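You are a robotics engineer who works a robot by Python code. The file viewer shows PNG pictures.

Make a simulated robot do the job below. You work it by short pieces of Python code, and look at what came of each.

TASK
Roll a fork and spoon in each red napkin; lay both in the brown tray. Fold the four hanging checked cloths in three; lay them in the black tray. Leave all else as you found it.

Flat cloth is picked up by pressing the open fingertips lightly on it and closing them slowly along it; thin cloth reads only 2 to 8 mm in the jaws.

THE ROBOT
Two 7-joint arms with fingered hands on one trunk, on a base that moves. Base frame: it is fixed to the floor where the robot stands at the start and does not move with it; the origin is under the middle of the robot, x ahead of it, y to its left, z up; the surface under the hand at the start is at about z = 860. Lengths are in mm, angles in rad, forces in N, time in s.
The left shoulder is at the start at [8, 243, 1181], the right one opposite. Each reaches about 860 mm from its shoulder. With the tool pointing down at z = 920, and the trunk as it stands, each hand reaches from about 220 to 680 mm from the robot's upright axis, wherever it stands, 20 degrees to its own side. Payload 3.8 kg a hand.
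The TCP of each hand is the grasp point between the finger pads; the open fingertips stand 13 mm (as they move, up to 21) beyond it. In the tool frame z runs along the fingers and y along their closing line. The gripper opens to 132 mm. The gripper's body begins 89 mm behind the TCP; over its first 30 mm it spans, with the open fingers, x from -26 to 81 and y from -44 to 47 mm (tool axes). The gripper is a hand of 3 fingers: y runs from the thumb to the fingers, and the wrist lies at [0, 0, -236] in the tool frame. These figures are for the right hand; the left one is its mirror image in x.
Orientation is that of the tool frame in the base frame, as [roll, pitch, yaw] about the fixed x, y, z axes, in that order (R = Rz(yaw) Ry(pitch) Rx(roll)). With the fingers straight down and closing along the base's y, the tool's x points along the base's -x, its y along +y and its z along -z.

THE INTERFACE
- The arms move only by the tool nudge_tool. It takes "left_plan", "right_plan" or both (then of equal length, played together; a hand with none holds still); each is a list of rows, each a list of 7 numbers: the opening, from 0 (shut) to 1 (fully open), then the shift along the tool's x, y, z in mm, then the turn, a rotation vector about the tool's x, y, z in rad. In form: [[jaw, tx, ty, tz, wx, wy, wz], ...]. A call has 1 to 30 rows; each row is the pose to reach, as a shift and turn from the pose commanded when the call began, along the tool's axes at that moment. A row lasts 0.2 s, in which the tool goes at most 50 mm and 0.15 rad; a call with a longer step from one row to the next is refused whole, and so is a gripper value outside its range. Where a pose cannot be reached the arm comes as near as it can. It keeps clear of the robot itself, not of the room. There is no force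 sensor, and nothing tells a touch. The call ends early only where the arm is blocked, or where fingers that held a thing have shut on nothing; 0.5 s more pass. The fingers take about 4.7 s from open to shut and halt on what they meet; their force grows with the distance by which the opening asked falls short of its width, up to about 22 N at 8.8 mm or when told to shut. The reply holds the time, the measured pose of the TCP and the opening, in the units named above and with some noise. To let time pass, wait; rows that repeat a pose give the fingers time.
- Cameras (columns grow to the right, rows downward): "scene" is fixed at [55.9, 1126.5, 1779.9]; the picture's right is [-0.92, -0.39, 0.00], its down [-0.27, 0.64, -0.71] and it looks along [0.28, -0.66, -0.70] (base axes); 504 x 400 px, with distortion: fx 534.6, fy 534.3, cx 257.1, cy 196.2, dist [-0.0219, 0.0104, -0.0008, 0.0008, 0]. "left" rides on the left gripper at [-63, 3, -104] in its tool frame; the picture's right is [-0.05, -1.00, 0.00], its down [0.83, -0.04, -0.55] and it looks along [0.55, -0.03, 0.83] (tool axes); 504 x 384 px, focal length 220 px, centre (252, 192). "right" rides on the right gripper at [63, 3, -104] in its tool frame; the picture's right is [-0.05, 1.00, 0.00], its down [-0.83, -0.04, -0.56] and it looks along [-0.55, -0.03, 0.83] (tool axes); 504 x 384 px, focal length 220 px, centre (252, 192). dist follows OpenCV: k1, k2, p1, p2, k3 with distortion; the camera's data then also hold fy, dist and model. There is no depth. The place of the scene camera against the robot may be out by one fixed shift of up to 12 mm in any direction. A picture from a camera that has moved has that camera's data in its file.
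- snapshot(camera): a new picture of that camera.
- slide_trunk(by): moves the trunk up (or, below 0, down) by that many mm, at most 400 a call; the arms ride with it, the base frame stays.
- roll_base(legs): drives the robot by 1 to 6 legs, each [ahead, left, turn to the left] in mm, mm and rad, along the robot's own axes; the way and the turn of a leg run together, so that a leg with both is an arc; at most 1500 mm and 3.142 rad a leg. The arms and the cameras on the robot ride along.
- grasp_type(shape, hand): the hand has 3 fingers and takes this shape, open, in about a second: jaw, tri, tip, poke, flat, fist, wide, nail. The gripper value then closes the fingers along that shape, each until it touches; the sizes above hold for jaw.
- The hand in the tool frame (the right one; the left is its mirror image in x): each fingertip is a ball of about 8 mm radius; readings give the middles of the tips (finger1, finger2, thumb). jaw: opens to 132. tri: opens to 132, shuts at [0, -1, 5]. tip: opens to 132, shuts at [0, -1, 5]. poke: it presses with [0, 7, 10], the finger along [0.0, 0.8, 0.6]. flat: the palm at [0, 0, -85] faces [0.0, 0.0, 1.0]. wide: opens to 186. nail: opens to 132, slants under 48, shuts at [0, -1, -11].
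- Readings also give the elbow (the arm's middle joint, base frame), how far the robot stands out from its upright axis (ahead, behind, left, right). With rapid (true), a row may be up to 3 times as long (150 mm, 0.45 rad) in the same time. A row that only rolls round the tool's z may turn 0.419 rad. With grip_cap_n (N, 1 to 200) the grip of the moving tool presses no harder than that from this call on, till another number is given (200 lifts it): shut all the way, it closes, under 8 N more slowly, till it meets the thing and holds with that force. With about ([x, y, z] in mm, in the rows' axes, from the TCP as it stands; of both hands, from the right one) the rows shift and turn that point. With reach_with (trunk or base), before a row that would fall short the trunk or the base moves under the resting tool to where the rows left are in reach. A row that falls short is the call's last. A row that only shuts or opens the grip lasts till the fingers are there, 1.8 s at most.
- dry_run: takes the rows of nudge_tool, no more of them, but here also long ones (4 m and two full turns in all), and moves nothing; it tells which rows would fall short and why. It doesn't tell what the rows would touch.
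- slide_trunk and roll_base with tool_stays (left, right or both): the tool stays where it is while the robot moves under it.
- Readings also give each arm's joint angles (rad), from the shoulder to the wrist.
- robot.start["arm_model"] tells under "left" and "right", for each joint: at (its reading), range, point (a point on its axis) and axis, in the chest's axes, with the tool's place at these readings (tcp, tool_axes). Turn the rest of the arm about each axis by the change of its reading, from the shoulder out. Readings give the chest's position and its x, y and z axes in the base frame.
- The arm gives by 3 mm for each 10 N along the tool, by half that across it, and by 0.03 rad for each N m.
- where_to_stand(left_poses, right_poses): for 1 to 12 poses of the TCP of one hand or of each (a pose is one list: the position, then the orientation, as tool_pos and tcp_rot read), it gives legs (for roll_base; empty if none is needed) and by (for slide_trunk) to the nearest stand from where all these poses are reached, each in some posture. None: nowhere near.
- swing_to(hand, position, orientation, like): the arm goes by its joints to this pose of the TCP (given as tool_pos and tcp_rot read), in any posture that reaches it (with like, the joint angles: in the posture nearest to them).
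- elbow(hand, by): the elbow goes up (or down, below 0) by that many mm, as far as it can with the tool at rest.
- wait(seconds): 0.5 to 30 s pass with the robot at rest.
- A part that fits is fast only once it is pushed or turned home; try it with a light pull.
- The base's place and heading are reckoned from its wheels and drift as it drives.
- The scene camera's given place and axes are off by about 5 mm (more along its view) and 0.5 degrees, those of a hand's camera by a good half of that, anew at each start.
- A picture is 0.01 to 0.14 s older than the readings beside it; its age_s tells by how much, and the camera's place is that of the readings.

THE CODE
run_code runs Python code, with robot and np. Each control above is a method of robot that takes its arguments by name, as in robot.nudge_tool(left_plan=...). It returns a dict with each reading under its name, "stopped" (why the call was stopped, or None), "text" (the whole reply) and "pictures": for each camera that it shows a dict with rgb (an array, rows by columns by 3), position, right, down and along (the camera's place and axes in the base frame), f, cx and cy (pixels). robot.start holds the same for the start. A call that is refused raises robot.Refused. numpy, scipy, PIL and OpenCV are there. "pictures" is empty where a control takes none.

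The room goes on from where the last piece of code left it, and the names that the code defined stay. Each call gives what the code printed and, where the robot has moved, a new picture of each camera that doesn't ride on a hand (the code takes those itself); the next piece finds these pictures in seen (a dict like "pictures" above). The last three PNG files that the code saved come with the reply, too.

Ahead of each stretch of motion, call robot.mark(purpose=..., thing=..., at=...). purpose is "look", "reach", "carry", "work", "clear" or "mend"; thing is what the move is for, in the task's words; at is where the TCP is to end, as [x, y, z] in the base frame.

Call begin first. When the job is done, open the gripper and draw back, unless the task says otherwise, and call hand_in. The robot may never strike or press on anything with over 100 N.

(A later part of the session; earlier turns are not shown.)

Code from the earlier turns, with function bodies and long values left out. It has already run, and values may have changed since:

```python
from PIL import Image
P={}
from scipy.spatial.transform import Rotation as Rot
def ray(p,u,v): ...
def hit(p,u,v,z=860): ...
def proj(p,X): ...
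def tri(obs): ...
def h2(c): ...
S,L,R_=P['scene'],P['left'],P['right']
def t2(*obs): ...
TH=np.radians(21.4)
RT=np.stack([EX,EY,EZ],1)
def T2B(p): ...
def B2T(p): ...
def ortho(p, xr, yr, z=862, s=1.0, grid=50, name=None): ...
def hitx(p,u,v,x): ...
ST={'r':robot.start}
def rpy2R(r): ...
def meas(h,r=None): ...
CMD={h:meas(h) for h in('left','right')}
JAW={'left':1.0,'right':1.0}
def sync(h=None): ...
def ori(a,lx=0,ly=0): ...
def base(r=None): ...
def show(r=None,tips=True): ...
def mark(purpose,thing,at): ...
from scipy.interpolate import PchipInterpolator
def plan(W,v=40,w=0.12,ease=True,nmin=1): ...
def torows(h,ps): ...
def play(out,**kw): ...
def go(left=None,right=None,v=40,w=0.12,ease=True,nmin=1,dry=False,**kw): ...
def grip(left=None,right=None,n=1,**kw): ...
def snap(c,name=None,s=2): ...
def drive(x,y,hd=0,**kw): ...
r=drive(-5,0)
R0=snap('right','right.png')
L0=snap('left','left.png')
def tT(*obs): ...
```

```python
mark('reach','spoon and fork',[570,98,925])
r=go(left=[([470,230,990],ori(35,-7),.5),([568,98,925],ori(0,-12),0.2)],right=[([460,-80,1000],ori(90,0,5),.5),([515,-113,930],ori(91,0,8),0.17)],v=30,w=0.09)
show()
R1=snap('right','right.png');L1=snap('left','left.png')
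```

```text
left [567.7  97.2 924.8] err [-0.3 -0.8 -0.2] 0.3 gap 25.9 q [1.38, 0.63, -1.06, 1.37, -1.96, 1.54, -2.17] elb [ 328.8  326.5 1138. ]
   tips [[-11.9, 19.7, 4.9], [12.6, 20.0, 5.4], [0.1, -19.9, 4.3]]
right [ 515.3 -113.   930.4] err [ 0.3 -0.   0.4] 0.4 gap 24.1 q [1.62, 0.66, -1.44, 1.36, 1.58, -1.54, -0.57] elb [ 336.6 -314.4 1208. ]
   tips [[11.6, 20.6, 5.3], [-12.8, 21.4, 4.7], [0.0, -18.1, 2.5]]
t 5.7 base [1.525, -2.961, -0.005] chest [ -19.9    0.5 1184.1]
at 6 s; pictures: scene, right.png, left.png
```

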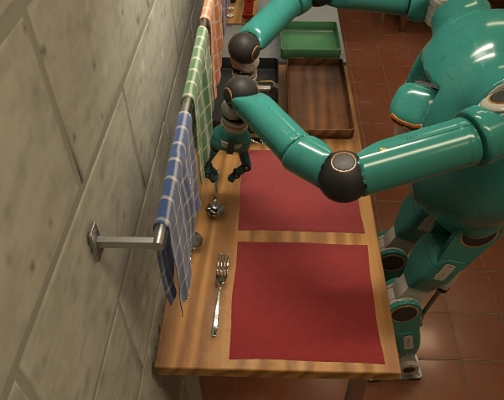

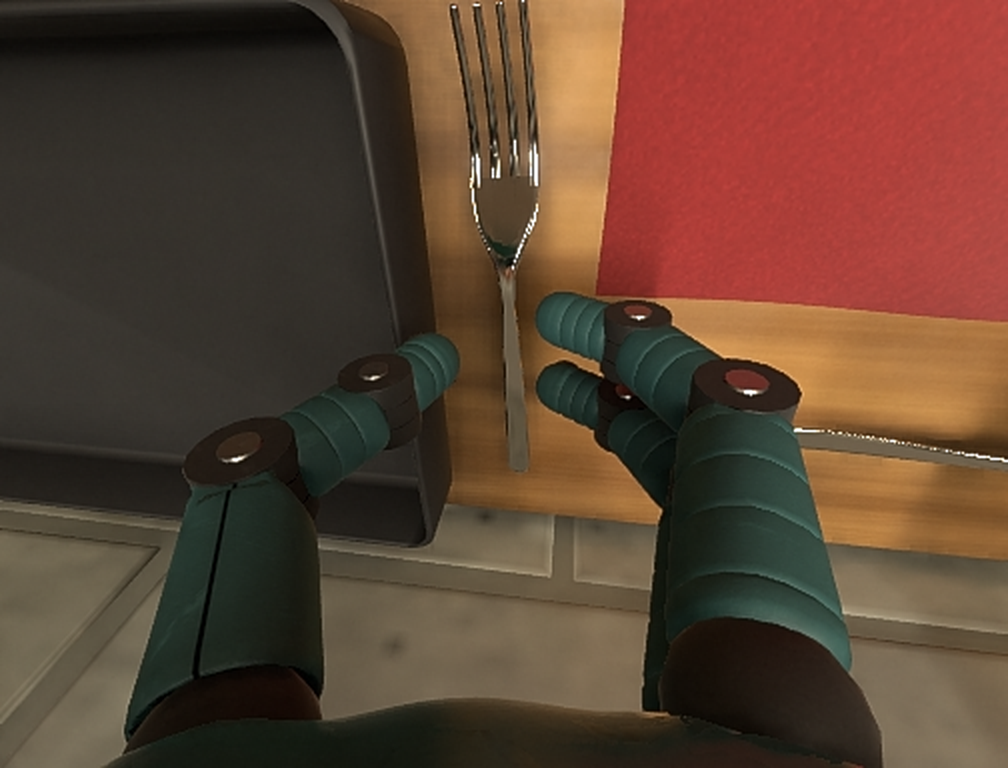

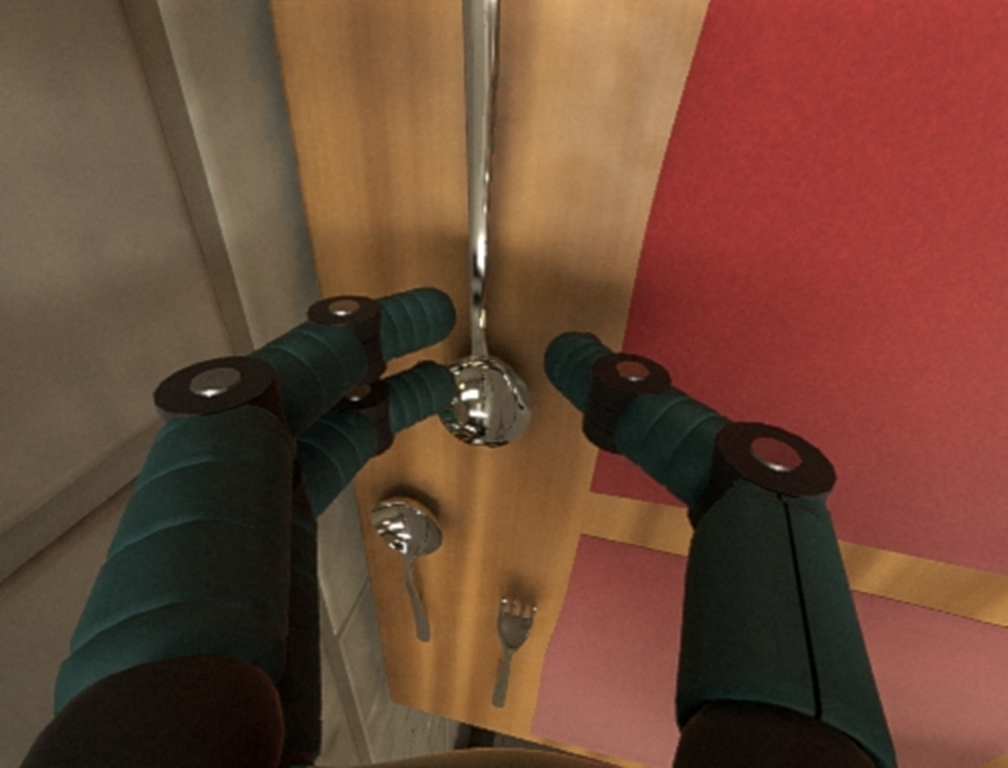

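```python
def totool(h,p,u,v,xp):
    o,d=ray(p,h2(u),h2(v));P0,Rr=meas(h);o=Rr.T@(B2T(o)-P0);d=Rr.T@B2T(d);return o+d*(xp-o[0])/d[0]
print('thumb j2',totool('right',R1,233,448,12),'j3',totool('right',R1,373,370,10),'tip',totool('right',R1,433,358,0))
print('f1 j2',totool('right',R1,746,382,23),'j3',totool('right',R1,637,312,22),'tip',totool('right',R1,562,319,12))
def hT(p,u,v,z): return B2T(hit(p,h2(u),h2(v),z))
print('n2 corner',tT((R0,408,395),(R1,597,294)),hT(R1,597,294,861))
print('fork end',tT((R0,393,480),(R1,519,472)),hT(R1,519,472,863))
print('fork neck',tT((R0,360,388),(R1,508,268)))
for uv in [(508,268),(510,300),(513,350)]: print(hT(R1,*uv,872))
print('tines',hT(R1,490,3,872))
print('tray rim far corner',tT((R0,338,527),(R1,420,546)), 'near corner',tT((R0,268,328),(R1,335,25)))
for z in (890,900,910): print(z,hT(R1,392,300,z),hT(R1,372,150,z))
print('tray foot',hT(R1,432,300,860))
print('spoon')
for uv in [(480,0),(480,200),(479,280),(480,350),(486,402)]: print(hT(L1,*uv,872))
print('bowl',tT((R0,674,446),(L1,486,402)))
print('spoon1',hT(L1,407,527,872),hT(L1,411,570,874),hT(L1,424,640,863))
print('table back',hT(L1,285,100,860),hT(L1,392,700,860), 'n2 far', hT(L1,590,492,861))
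```

```text
thumb j2 [ 12.  -46.5 -46.8] j3 [ 10.  -29.1 -19.4] tip [  0.  -19.8   2.2]
f1 j2 [ 23.   37.7 -49.3] j3 [ 22.   28.6 -21. ] tip [12.  15.5 -1.8]
n2 corner (array([521.4, -86.8, 859.5]), [3.4, 3.4]) [523.8 -85.  861. ]
fork end (array([ 608.2, -116. ,  875.2]), [3.5, 3.5]) [ 625.4 -117.9  863. ]
fork neck (array([ 510. , -123.9,  862.5]), [4.3, 4.3])
[ 509.9 -119.6  872. ]
[ 522.8 -119.1  872. ]
[ 545.3 -118.4  872. ]
tines [ 433.3 -122.7  872. ]
tray rim far corner (array([ 594.8, -146.2,  935.3]), [0.5, 0.5]) near corner (array([ 436.7, -167. ,  885.9]), [3.0, 3.0])
890 [ 516.4 -160.1  890. ] [ 467.8 -157.7  890. ]
900 [ 512.1 -155.6  900. ] [ 466.9 -153.4  900. ]
910 [ 507.8 -151.2  910. ] [ 466.  -149.1  910. ]
tray foot [ 528.9 -155.1  860. ]
spoon
[590.3  13.7 872. ]
[589.4  65.4 872. ]
[589.3  93.6 872. ]
[588.4 123.6 872. ]
[585.2 149.6 872. ]
bowl (array([584.8, 149.2, 867.3]), [3.3, 3.3])
spoon1 [630.5 249.5 872. ] [630.1 288.8 874. ] [631.9 399.  863. ]
table back [664.8  40.7 860. ] [674.8 543.6 860. ] n2 far [531.4 204.  861. ]
at 6 s; pictures: none, as the robot has not moved
```

```python
mark('reach','spoon and fork',[587,92,877])
r=go(left=[([585,93,900],ori(0,-12),.18),([587,92,877],ori(0,-12),0.18)],right=[([527,-116,900],ori(91,0,10),.135),([528,-117.5,877],ori(91,0,10),0.135)],v=[20,10])
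show()
R2=snap('right','right.png');L2=snap('left','left.png')
```

```text
left [587.   91.7 878.2] err [ 0.  -0.3  1.2] 0.3 gap 22.9 q [1.35, 0.55, -1.1, 1.22, -2.0, 1.44, -2.23] elb [ 330.5  306.5 1118.2]
   tips [[-12.3, 20.1, 6.4], [11.9, 19.9, 6.5], [0.1, -19.9, 4.3]]
right [ 527.8 -117.4  877.2] err [-0.2  0.1  0.2] 0.2 gap 17.3 q [1.57, 0.59, -1.5, 1.25, 1.53, -1.47, -0.61] elb [ 339.8 -297.7 1181.1]
   tips [[12.3, 17.1, 4.5], [-12.5, 16.8, 4.5], [0.6, -17.6, 4.6]]
t 7.1 base [1.582, -3.09, -0.005] chest [ -19.7    0.4 1183.6]
at 7 s; pictures: scene, right.png, left.png
```

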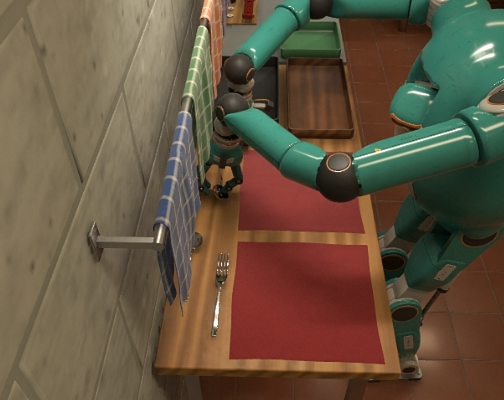

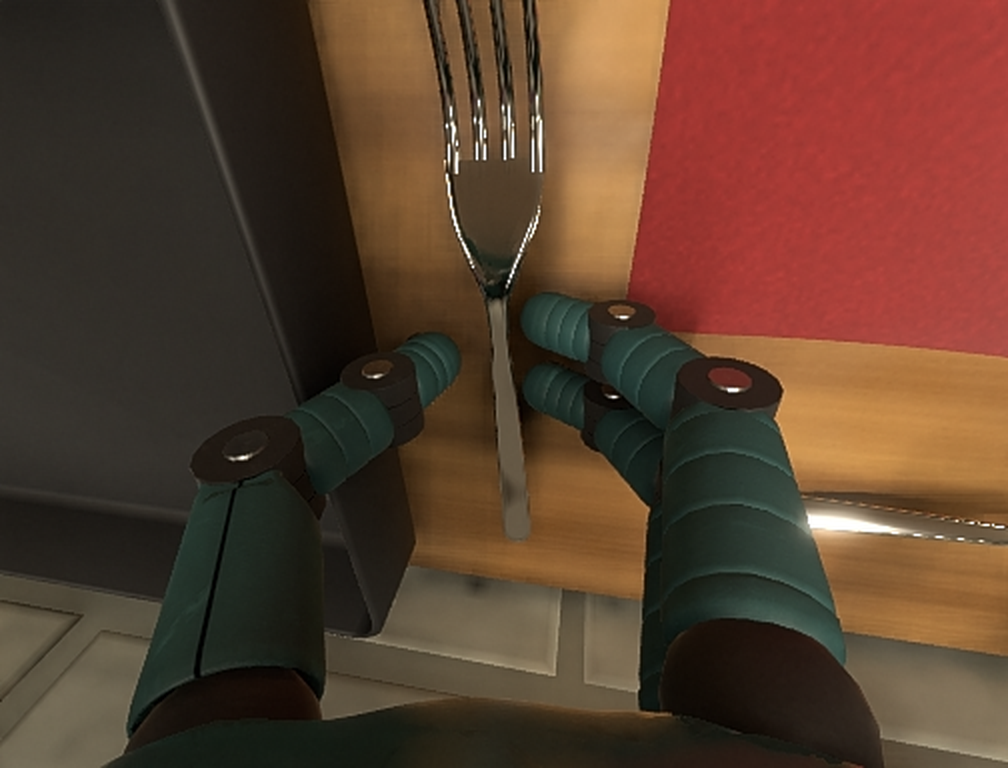

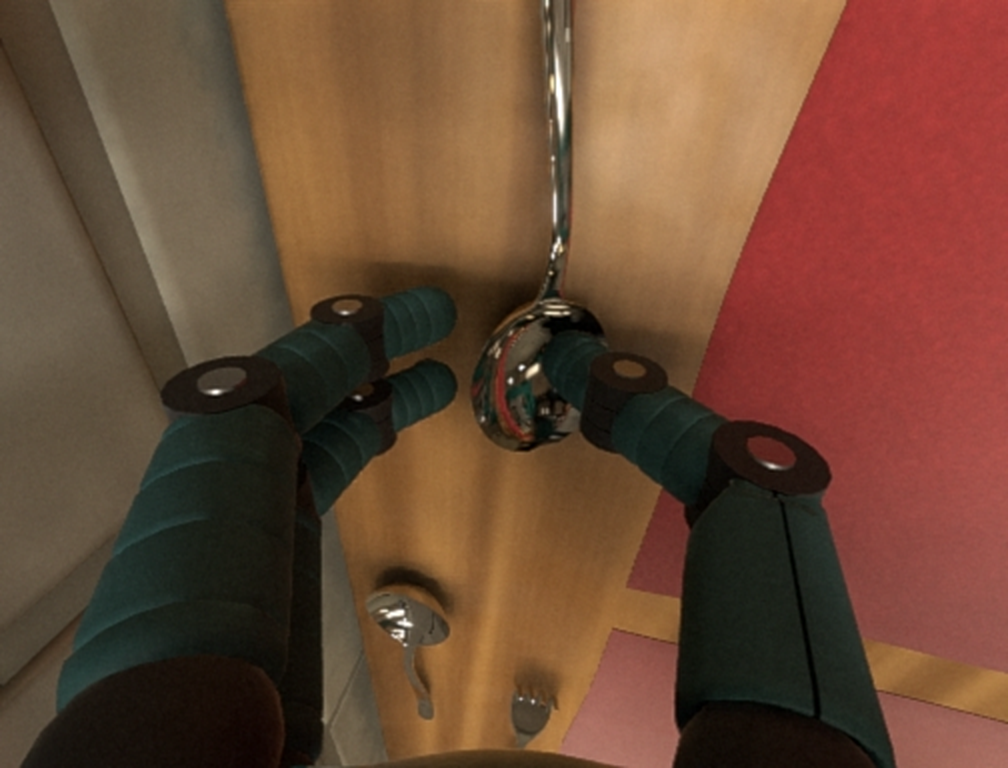

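```python
S2=snap('scene');L3=snap('left','left.png');R3=snap('right')
print(B2T(L2['position']),B2T(L1['position']))
for uv in [(557,0),(560,220),(548,295),(535,370),(525,450)]: print(hT(L3,*uv,872))
print('spoon1',hT(L3,407,613,872),hT(L3,427,718,863),'n2',hT(L3,626,588,861))
print(hT(R3,805,510,866),hT(R3,1000,530,870))
a=Image.fromarray(S2['rgb'][120:260,180:290]).resize((660,840),Image.BICUBIC);b=Image.fromarray(S['rgb'][120:260,180:290]).resize((660,840),Image.BICUBIC)
Image.fromarray(np.hstack([a,b])).save('a.png')
```

```text
[568.1  28.  979.7] [ 549.1   33.5 1026.3]
[582.1  14.  872. ]
[576.9  53.  872. ]
[577.8  71.8 872. ]
[579.2  94.8 872. ]
[579.8 125.8 872. ]
spoon1 [630.4 246.4 872. ] [631.4 400.4 863. ] n2 [531.9 203.3 861. ]
[585.8 -19.6 866. ] [581.5  31.4 870. ]
at 7 s; pictures: left.png, a.png
```

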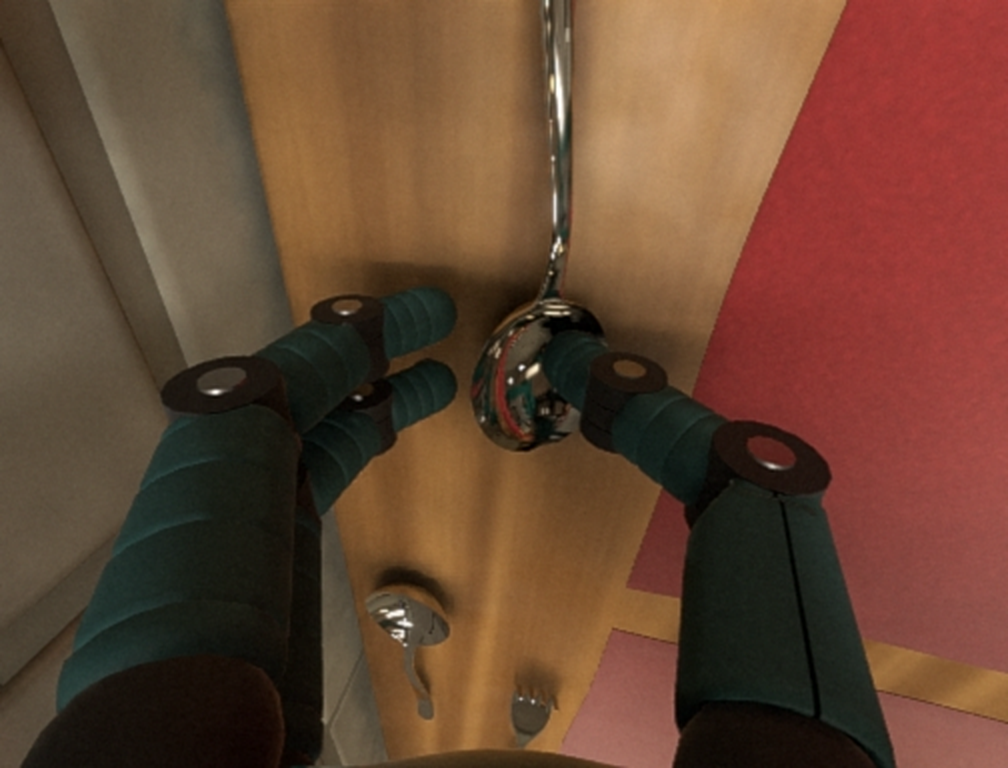

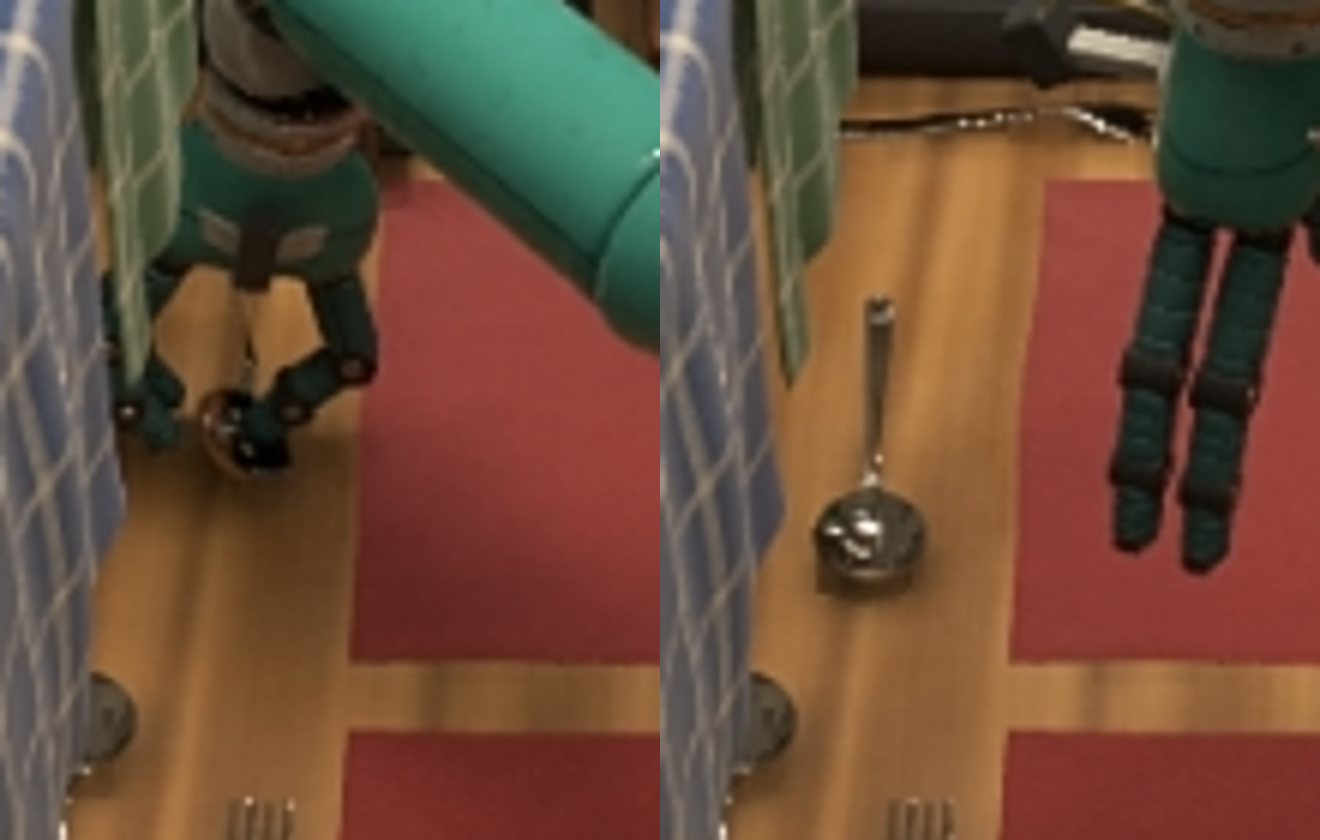

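```python
mark('reach','fork',[528,-117.5,877])
r=grip(right=0,grip_cap_n=10);show()
R3=snap('right','a.png')
mark('mend','spoon',[587,92,900])
r=go(left=[([585,90,900],None,.2)],right=[([528,-115,900],None,0)],v=8);show()
R4=snap('right','right.png');L4=snap('left','left.png')
```

```text
left [587.5  91.7 878.4] err [ 0.5 -0.3  1.4] 0.3 gap 23.0 q [1.35, 0.55, -1.1, 1.22, -2.0, 1.44, -2.23] elb [ 330.5  306.5 1118.2]
   tips [[-12.3, 20.1, 6.4], [11.9, 19.9, 6.5], [0.0, -20.4, 3.8]]
right [ 527.8 -117.8  876.9] err [-0.2 -0.3 -0.1] 0.3 gap 3.6 q [1.57, 0.59, -1.5, 1.25, 1.53, -1.47, -0.61] elb [ 340.4 -298.8 1181. ]
   tips [[11.4, 9.8, 4.0], [-12.3, 10.4, 5.1], [-0.2, -8.8, 4.2]]
t 8.5 base [1.582, -3.09, -0.007] chest [ -19.4    0.4 1183.6]
left [585.5  89.7 899.9] err [ 0.5 -0.3 -0.1] 0.3 gap 26.5 q [1.38, 0.57, -1.09, 1.25, -1.98, 1.48, -2.22] elb [ 332.6  309.  1129. ]
   tips [[-12.0, 20.8, 5.0], [12.3, 21.5, 4.3], [-0.2, -23.0, 3.2]]
right [ 528.  -115.4  900.4] err [-0.  -0.4  0.4] 0.3 gap 0.0 q [1.6, 0.61, -1.48, 1.27, 1.55, -1.51, -0.6] elb [ 340.1 -299.8 1192.9]
   tips [[12.7, 4.2, 3.1], [-12.2, 4.5, 3.0], [0.0, -2.3, 1.7]]
t 9.6 base [1.582, -3.09, -0.005] chest [ -19.1    0.4 1183.6]
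at 10 s; pictures: scene, a.png, right.png, left.png
```

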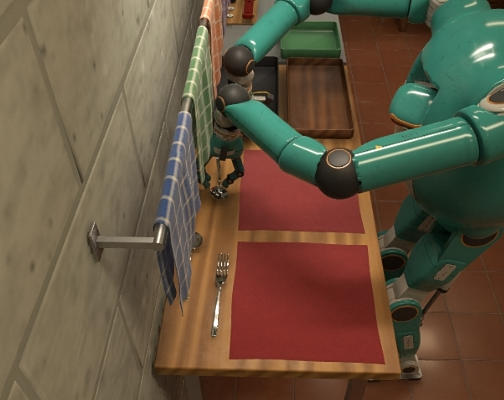

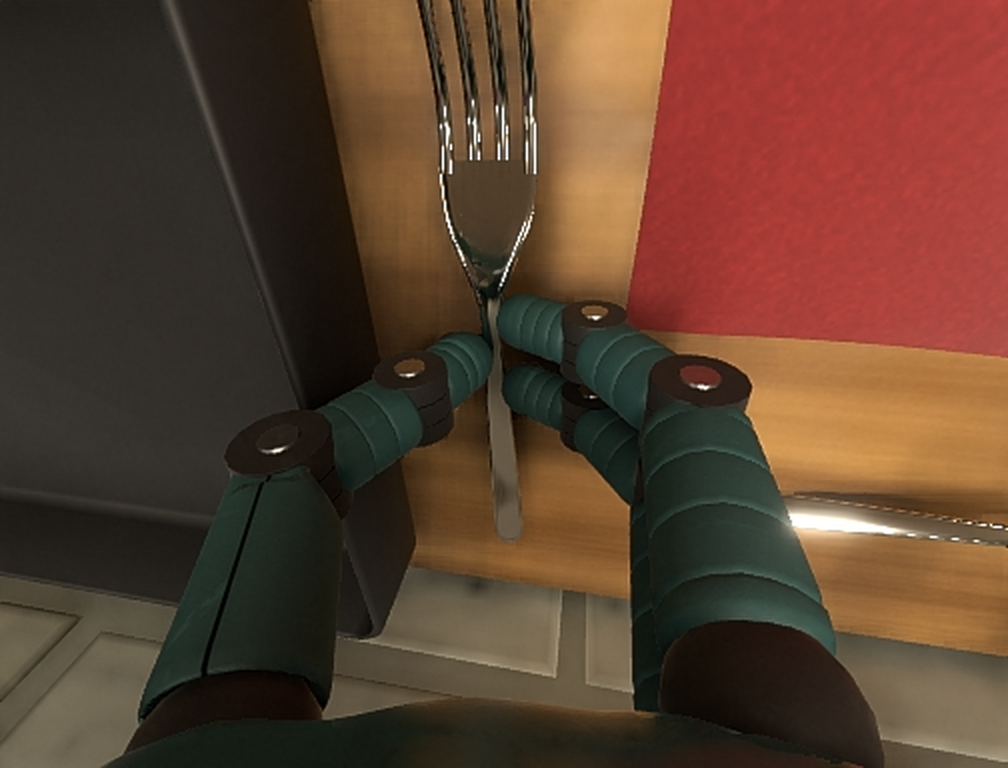

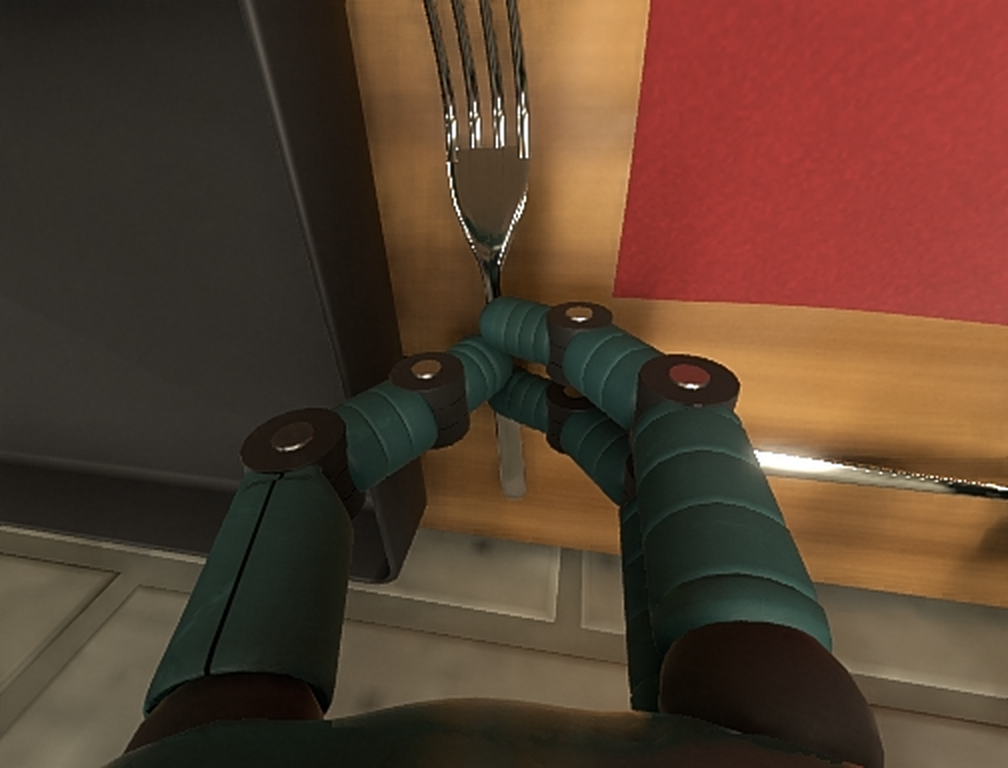

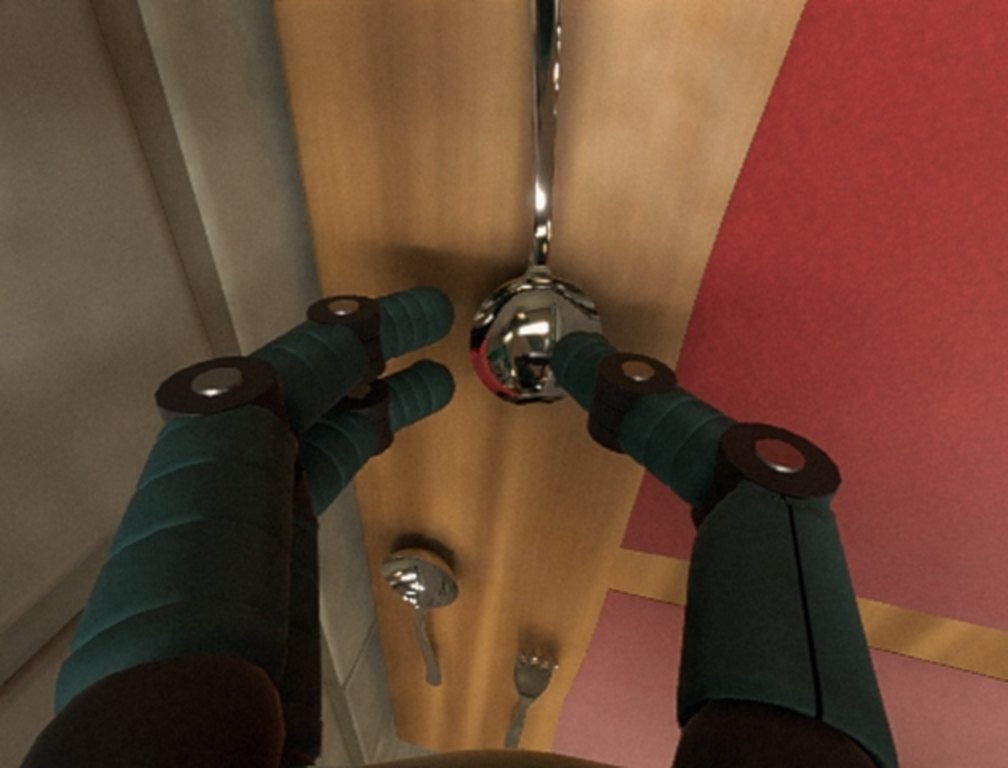

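```python
print('tine base',tT((R1,507,178),(R2,497,160)))
print('neck',tT((R1,508,268),(R2,497,296)))
print('end',tT((R1,519,472),(R2,517,540)))
print('n2 corner',tT((R1,597,294),(R4,614,297)))
print('tray corner foot',tT((R1,451,503),(R2,414,565)))
print('spoon1 end',tT((L1,424,641),(L2,427,719)))
print('n2 fl',tT((L1,590,492),(L2,626,588)),tT((L1,581,534),(L2,612,629)))
for z in (870,875,880):
  print(z,[hT(L4,*uv,z) for uv in [(546,0),(543,150),(541,230),(540,268),(536,338)]])
print([hT(R4,*uv,z) for uv,z in [((757,460),864),((1000,490),872)]])
S4=snap('scene');Image.fromarray(S4['rgb'][120:260,180:290]).resize((660,840),Image.BICUBIC).save('a.png')
Image.fromarray(S['rgb'][125:160,195:290]).resize((1140,420),Image.BICUBIC).save('b.png')
```

```text
tine base (array([ 481.4, -121.6,  854.5]), [0.0, 0.0])
neck (array([ 505.6, -117.2,  885.5]), [0.5, 0.5])
end (array([ 627.4, -118. ,  861. ]), [0.1, 0.1])
n2 corner (array([503.6, -88.6, 912. ]), [0.4, 0.4])
tray corner foot (array([ 637.1, -157.2,  875.5]), [4.3, 4.3])
spoon1 end (array([630.6, 395.4, 865.2]), [0.3, 0.3])
n2 fl (array([531.2, 206. , 859.2]), [0.1, 0.1]) (array([531.1, 240. , 859.3]), [0.1, 0.1])
870 [array([586.4,   9.1, 870. ]), array([584.1,  39.4, 870. ]), array([582.6,  60. , 870. ]), array([581.9,  71.3, 870. ]), array([580.9,  95.2, 870. ])]
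875 [array([585.6,   9.8, 875. ]), array([583.4,  38.9, 875. ]), array([582. ,  58.7, 875. ]), array([581.3,  69.6, 875. ]), array([580.4,  92.6, 875. ])]
880 [array([584.9,  10.4, 880. ]), array([582.8,  38.4, 880. ]), array([581.4,  57.5, 880. ]), array([580.7,  67.9, 880. ]), array([579.8,  90. , 880. ])]
[array([587.8, -25.1, 864. ]), array([584.6,  48.3, 872. ])]
at 10 s; pictures: a.png, b.png
```

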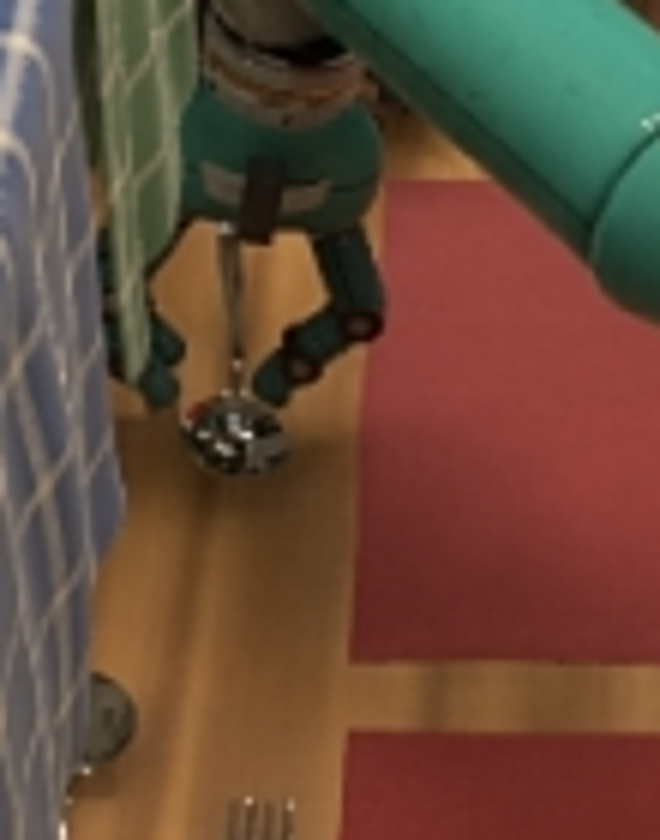

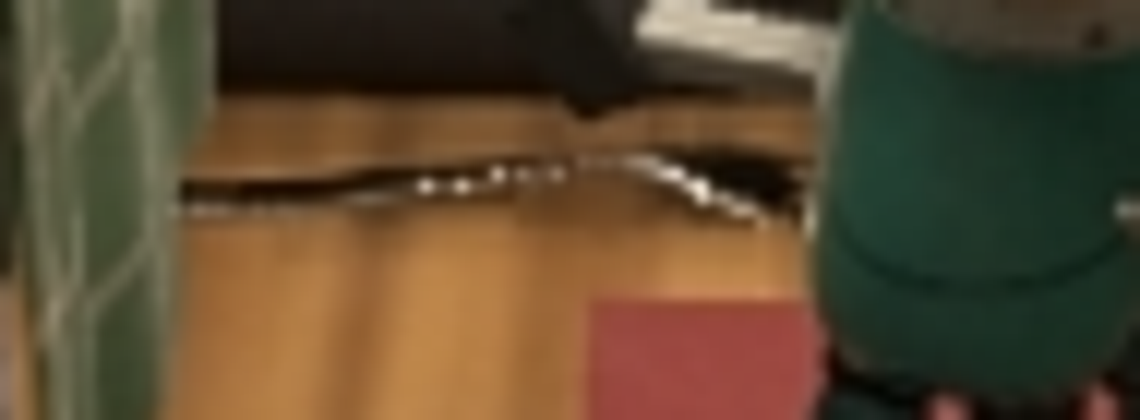

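```python
mark('mend','fork and spoon',[523,-113,872])
r=go(left=[([583,65,902],ori(2,-12),.2),([581,41,897],ori(4,-12),.2)],right=[([525,-117,897],None,.15),([523,-119,890],None,.15)],v=8)
show()
L5=snap('left','a.png')
r=go(right=[([523,-119,876],ori(91,0,10),.15),([523,-113,872],ori(91,0,0),.15)],v=6,w=.06)
show()
R5=snap('right','right.png')
for z in (875,): print(z,[hT(L5,*uv,z) for uv in [(500,0),(500,300)]])
```

```text
left [581.3  41.  897. ] err [0.3 0.  0. ] 0.5 gap 26.3 q [1.41, 0.44, -1.08, 1.16, -2.02, 1.49, -2.12] elb [ 338.   267.1 1125.2]
   tips [[-12.0, 20.8, 5.0], [12.3, 21.5, 4.3], [-0.2, -23.0, 3.2]]
right [ 523.6 -119.5  889.7] err [ 0.6 -0.5 -0.3] 0.3 gap 18.9 q [1.58, 0.62, -1.49, 1.29, 1.53, -1.49, -0.59] elb [ 339.4 -305.  1188.1]
   tips [[11.9, 18.2, 5.1], [-11.7, 17.8, 4.8], [-0.1, -18.9, 4.1]]
t 11.6 base [1.582, -3.09, -0.005] chest [ -19.3    0.5 1183.7]
left [580.7  41.1 896.8] err [-0.3  0.1 -0.2] 0.6 gap 26.3 q [1.4, 0.44, -1.08, 1.16, -2.01, 1.49, -2.12] elb [ 337.6  267.1 1124. ]
   tips [[-12.0, 20.8, 5.0], [12.3, 21.5, 4.3], [-0.2, -23.0, 3.2]]
right [ 523.9 -113.9  874.9] err [ 0.9 -0.9  2.9] 0.4 gap 21.4 q [1.5, 0.69, -1.42, 1.34, 1.55, -1.37, -0.63] elb [ 330.5 -332.5 1171.9]
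   tips [[11.9, 18.2, 5.1], [-11.7, 17.8, 4.8], [0.1, -20.1, 4.3]]
t 13.3 base [1.582, -3.09, -0.007] chest [ -20.     0.3 1183.8]
875 [array([596.2, -38.1, 875. ]), array([588.5,  31.2, 875. ])]
at 13 s; pictures: scene, a.png, right.png
```

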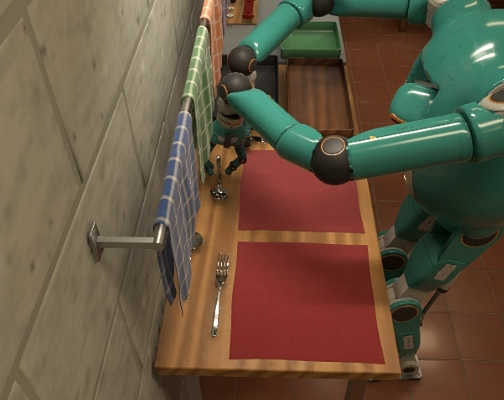

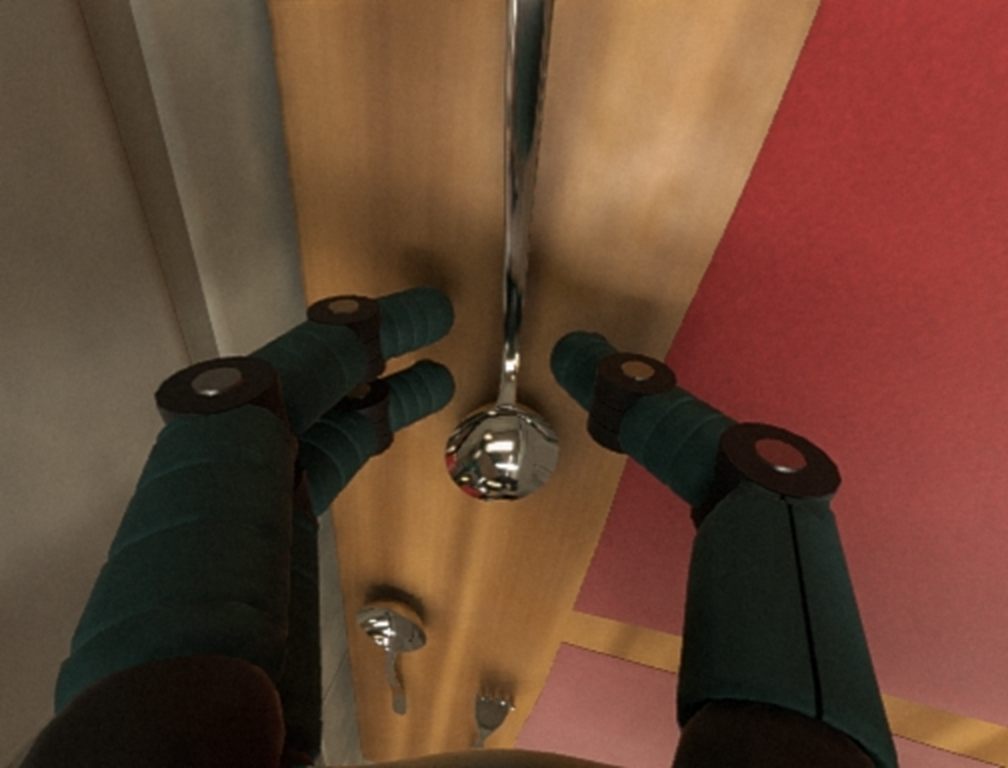

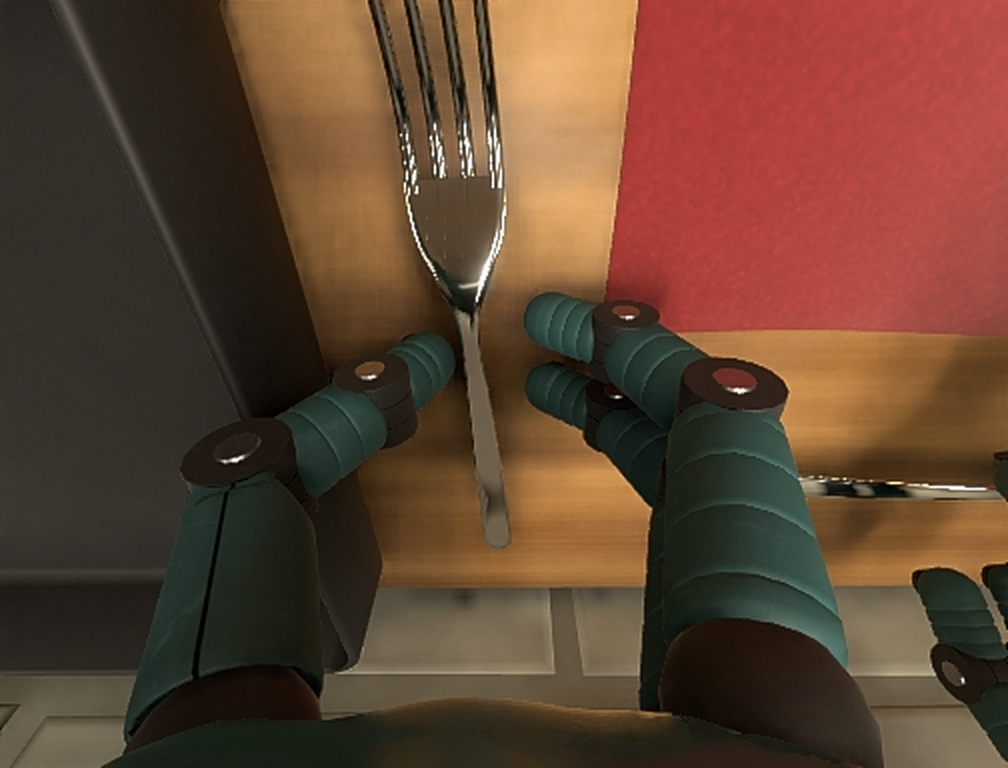

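```python
mark('reach','spoon and fork',[582,41,876])
r=go(left=[([582.5,41,882],None,.17),([582.5,41,876.5],None,.12)],right=[([523,-113.5,873.5],None,.13),([523,-114,874],None,.12)],v=6)
L6=snap('left','a.png');show()
r=grip(left=0,right=0,n=2,grip_cap_n=8);show()
R6=snap('right','right.png');L6=snap('left','left.png')
```

```text
left [582.   40.4 876.2] err [-0.5 -0.6 -0.3] 0.3 gap 16.2 q [1.38, 0.42, -1.1, 1.13, -2.03, 1.46, -2.12] elb [ 336.3  263.5 1115.1]
   tips [[-12.6, 14.7, 4.1], [11.5, 15.2, 4.3], [0.5, -14.5, 2.8]]
right [ 523.4 -114.5  875.1] err [ 0.4 -0.5  1.1] 0.2 gap 16.0 q [1.5, 0.69, -1.42, 1.34, 1.55, -1.37, -0.64] elb [ 329.4 -335.3 1172.1]
   tips [[12.5, 16.3, 4.7], [-12.0, 16.1, 4.7], [-0.7, -17.0, 3.6]]
t 14.8 base [1.582, -3.09, -0.007] chest [ -19.6    0.3 1183.8]
left [582.1  40.6 876.3] err [-0.4 -0.4 -0.2] 0.2 gap 3.1 q [1.38, 0.42, -1.1, 1.13, -2.03, 1.46, -2.12] elb [ 336.3  263.5 1115.1]
   tips [[-11.5, 9.8, 5.1], [12.3, 10.6, 5.3], [0.4, -9.3, 4.5]]
right [ 523.7 -114.8  875. ] err [ 0.7 -0.8  1. ] 0.3 gap 3.2 q [1.5, 0.69, -1.42, 1.34, 1.55, -1.37, -0.63] elb [ 330.6 -334.7 1172. ]
   tips [[12.1, 9.1, 4.8], [-12.0, 9.3, 4.8], [0.3, -9.8, 4.2]]
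t 16.4 base [1.582, -3.09, -0.005] chest [ -19.4    0.3 1183.7]
at 16 s; pictures: scene, a.png, right.png, left.png
```

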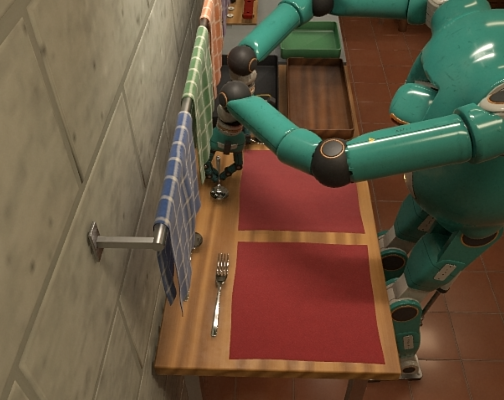

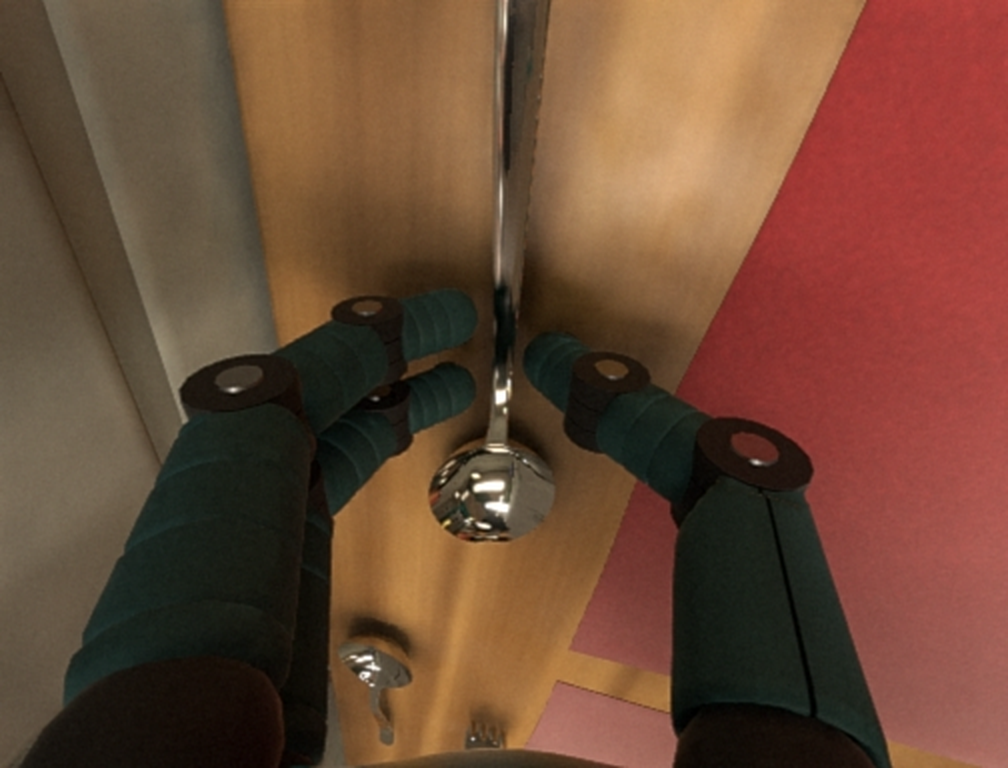

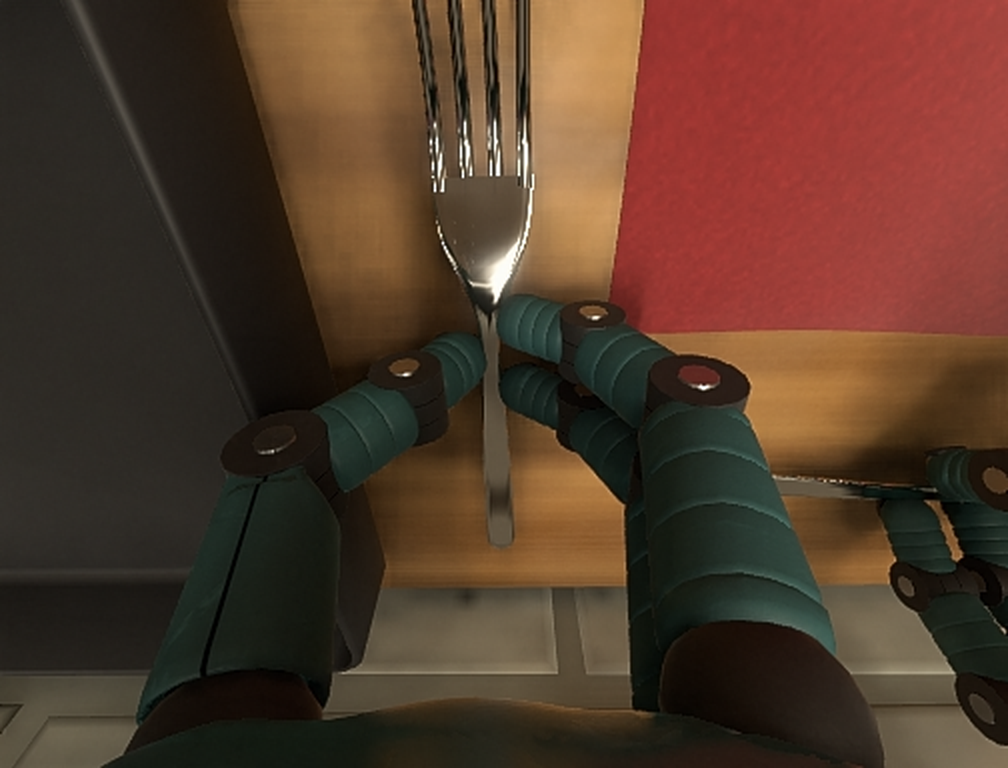

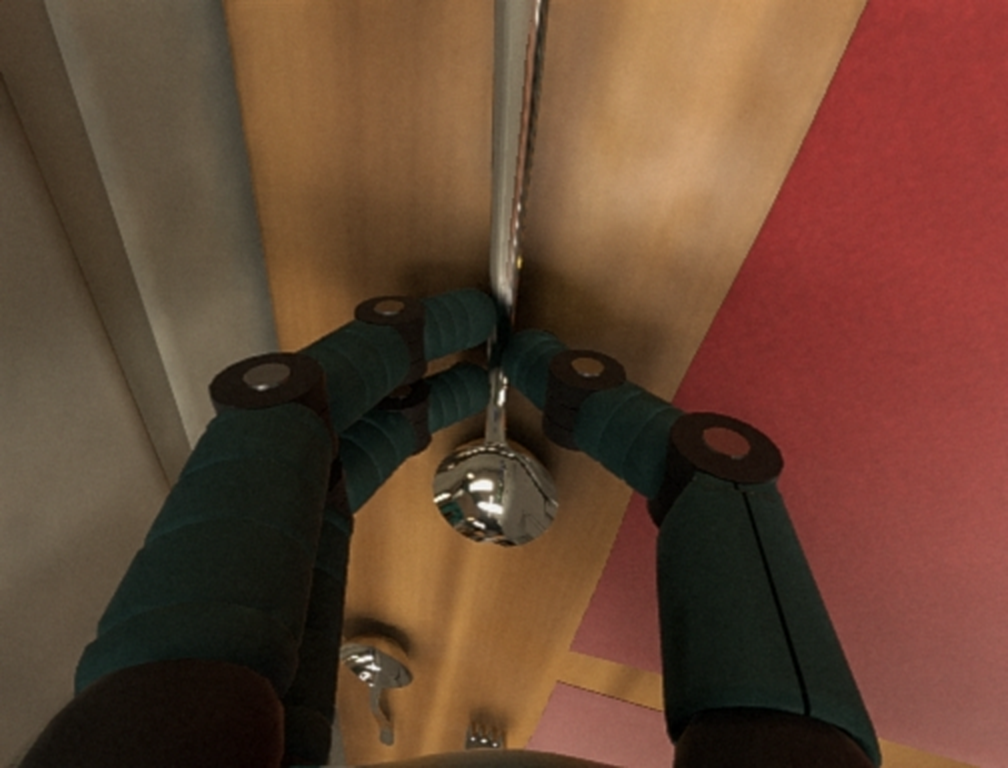

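```python
mark('carry','spoon and fork',[575,41,900])
r=go(left=[([580,41,900],None,0)],right=[([523,-114,900],None,0)],v=7)
show()
R7=snap('right','right.png');L7=snap('left','left.png')
```

```text
left [580.7  40.8 900.1] err [ 0.7 -0.2  0.1] 0.3 gap 3.1 q [1.41, 0.44, -1.08, 1.17, -2.01, 1.5, -2.1] elb [ 338.   268.1 1127.1]
   tips [[-11.5, 9.8, 5.1], [12.3, 10.6, 5.3], [0.4, -9.3, 4.5]]
right [ 523.6 -114.   899.9] err [ 0.6 -0.  -0.1] 0.2 gap 3.1 q [1.54, 0.71, -1.42, 1.36, 1.59, -1.39, -0.63] elb [ 330.7 -337.  1188.2]
   tips [[12.1, 9.1, 4.8], [-12.0, 9.3, 4.8], [0.3, -9.8, 4.2]]
t 17.9 base [1.582, -3.09, -0.005] chest [ -19.1    0.4 1183.7]
at 18 s; pictures: scene, right.png, left.png
```

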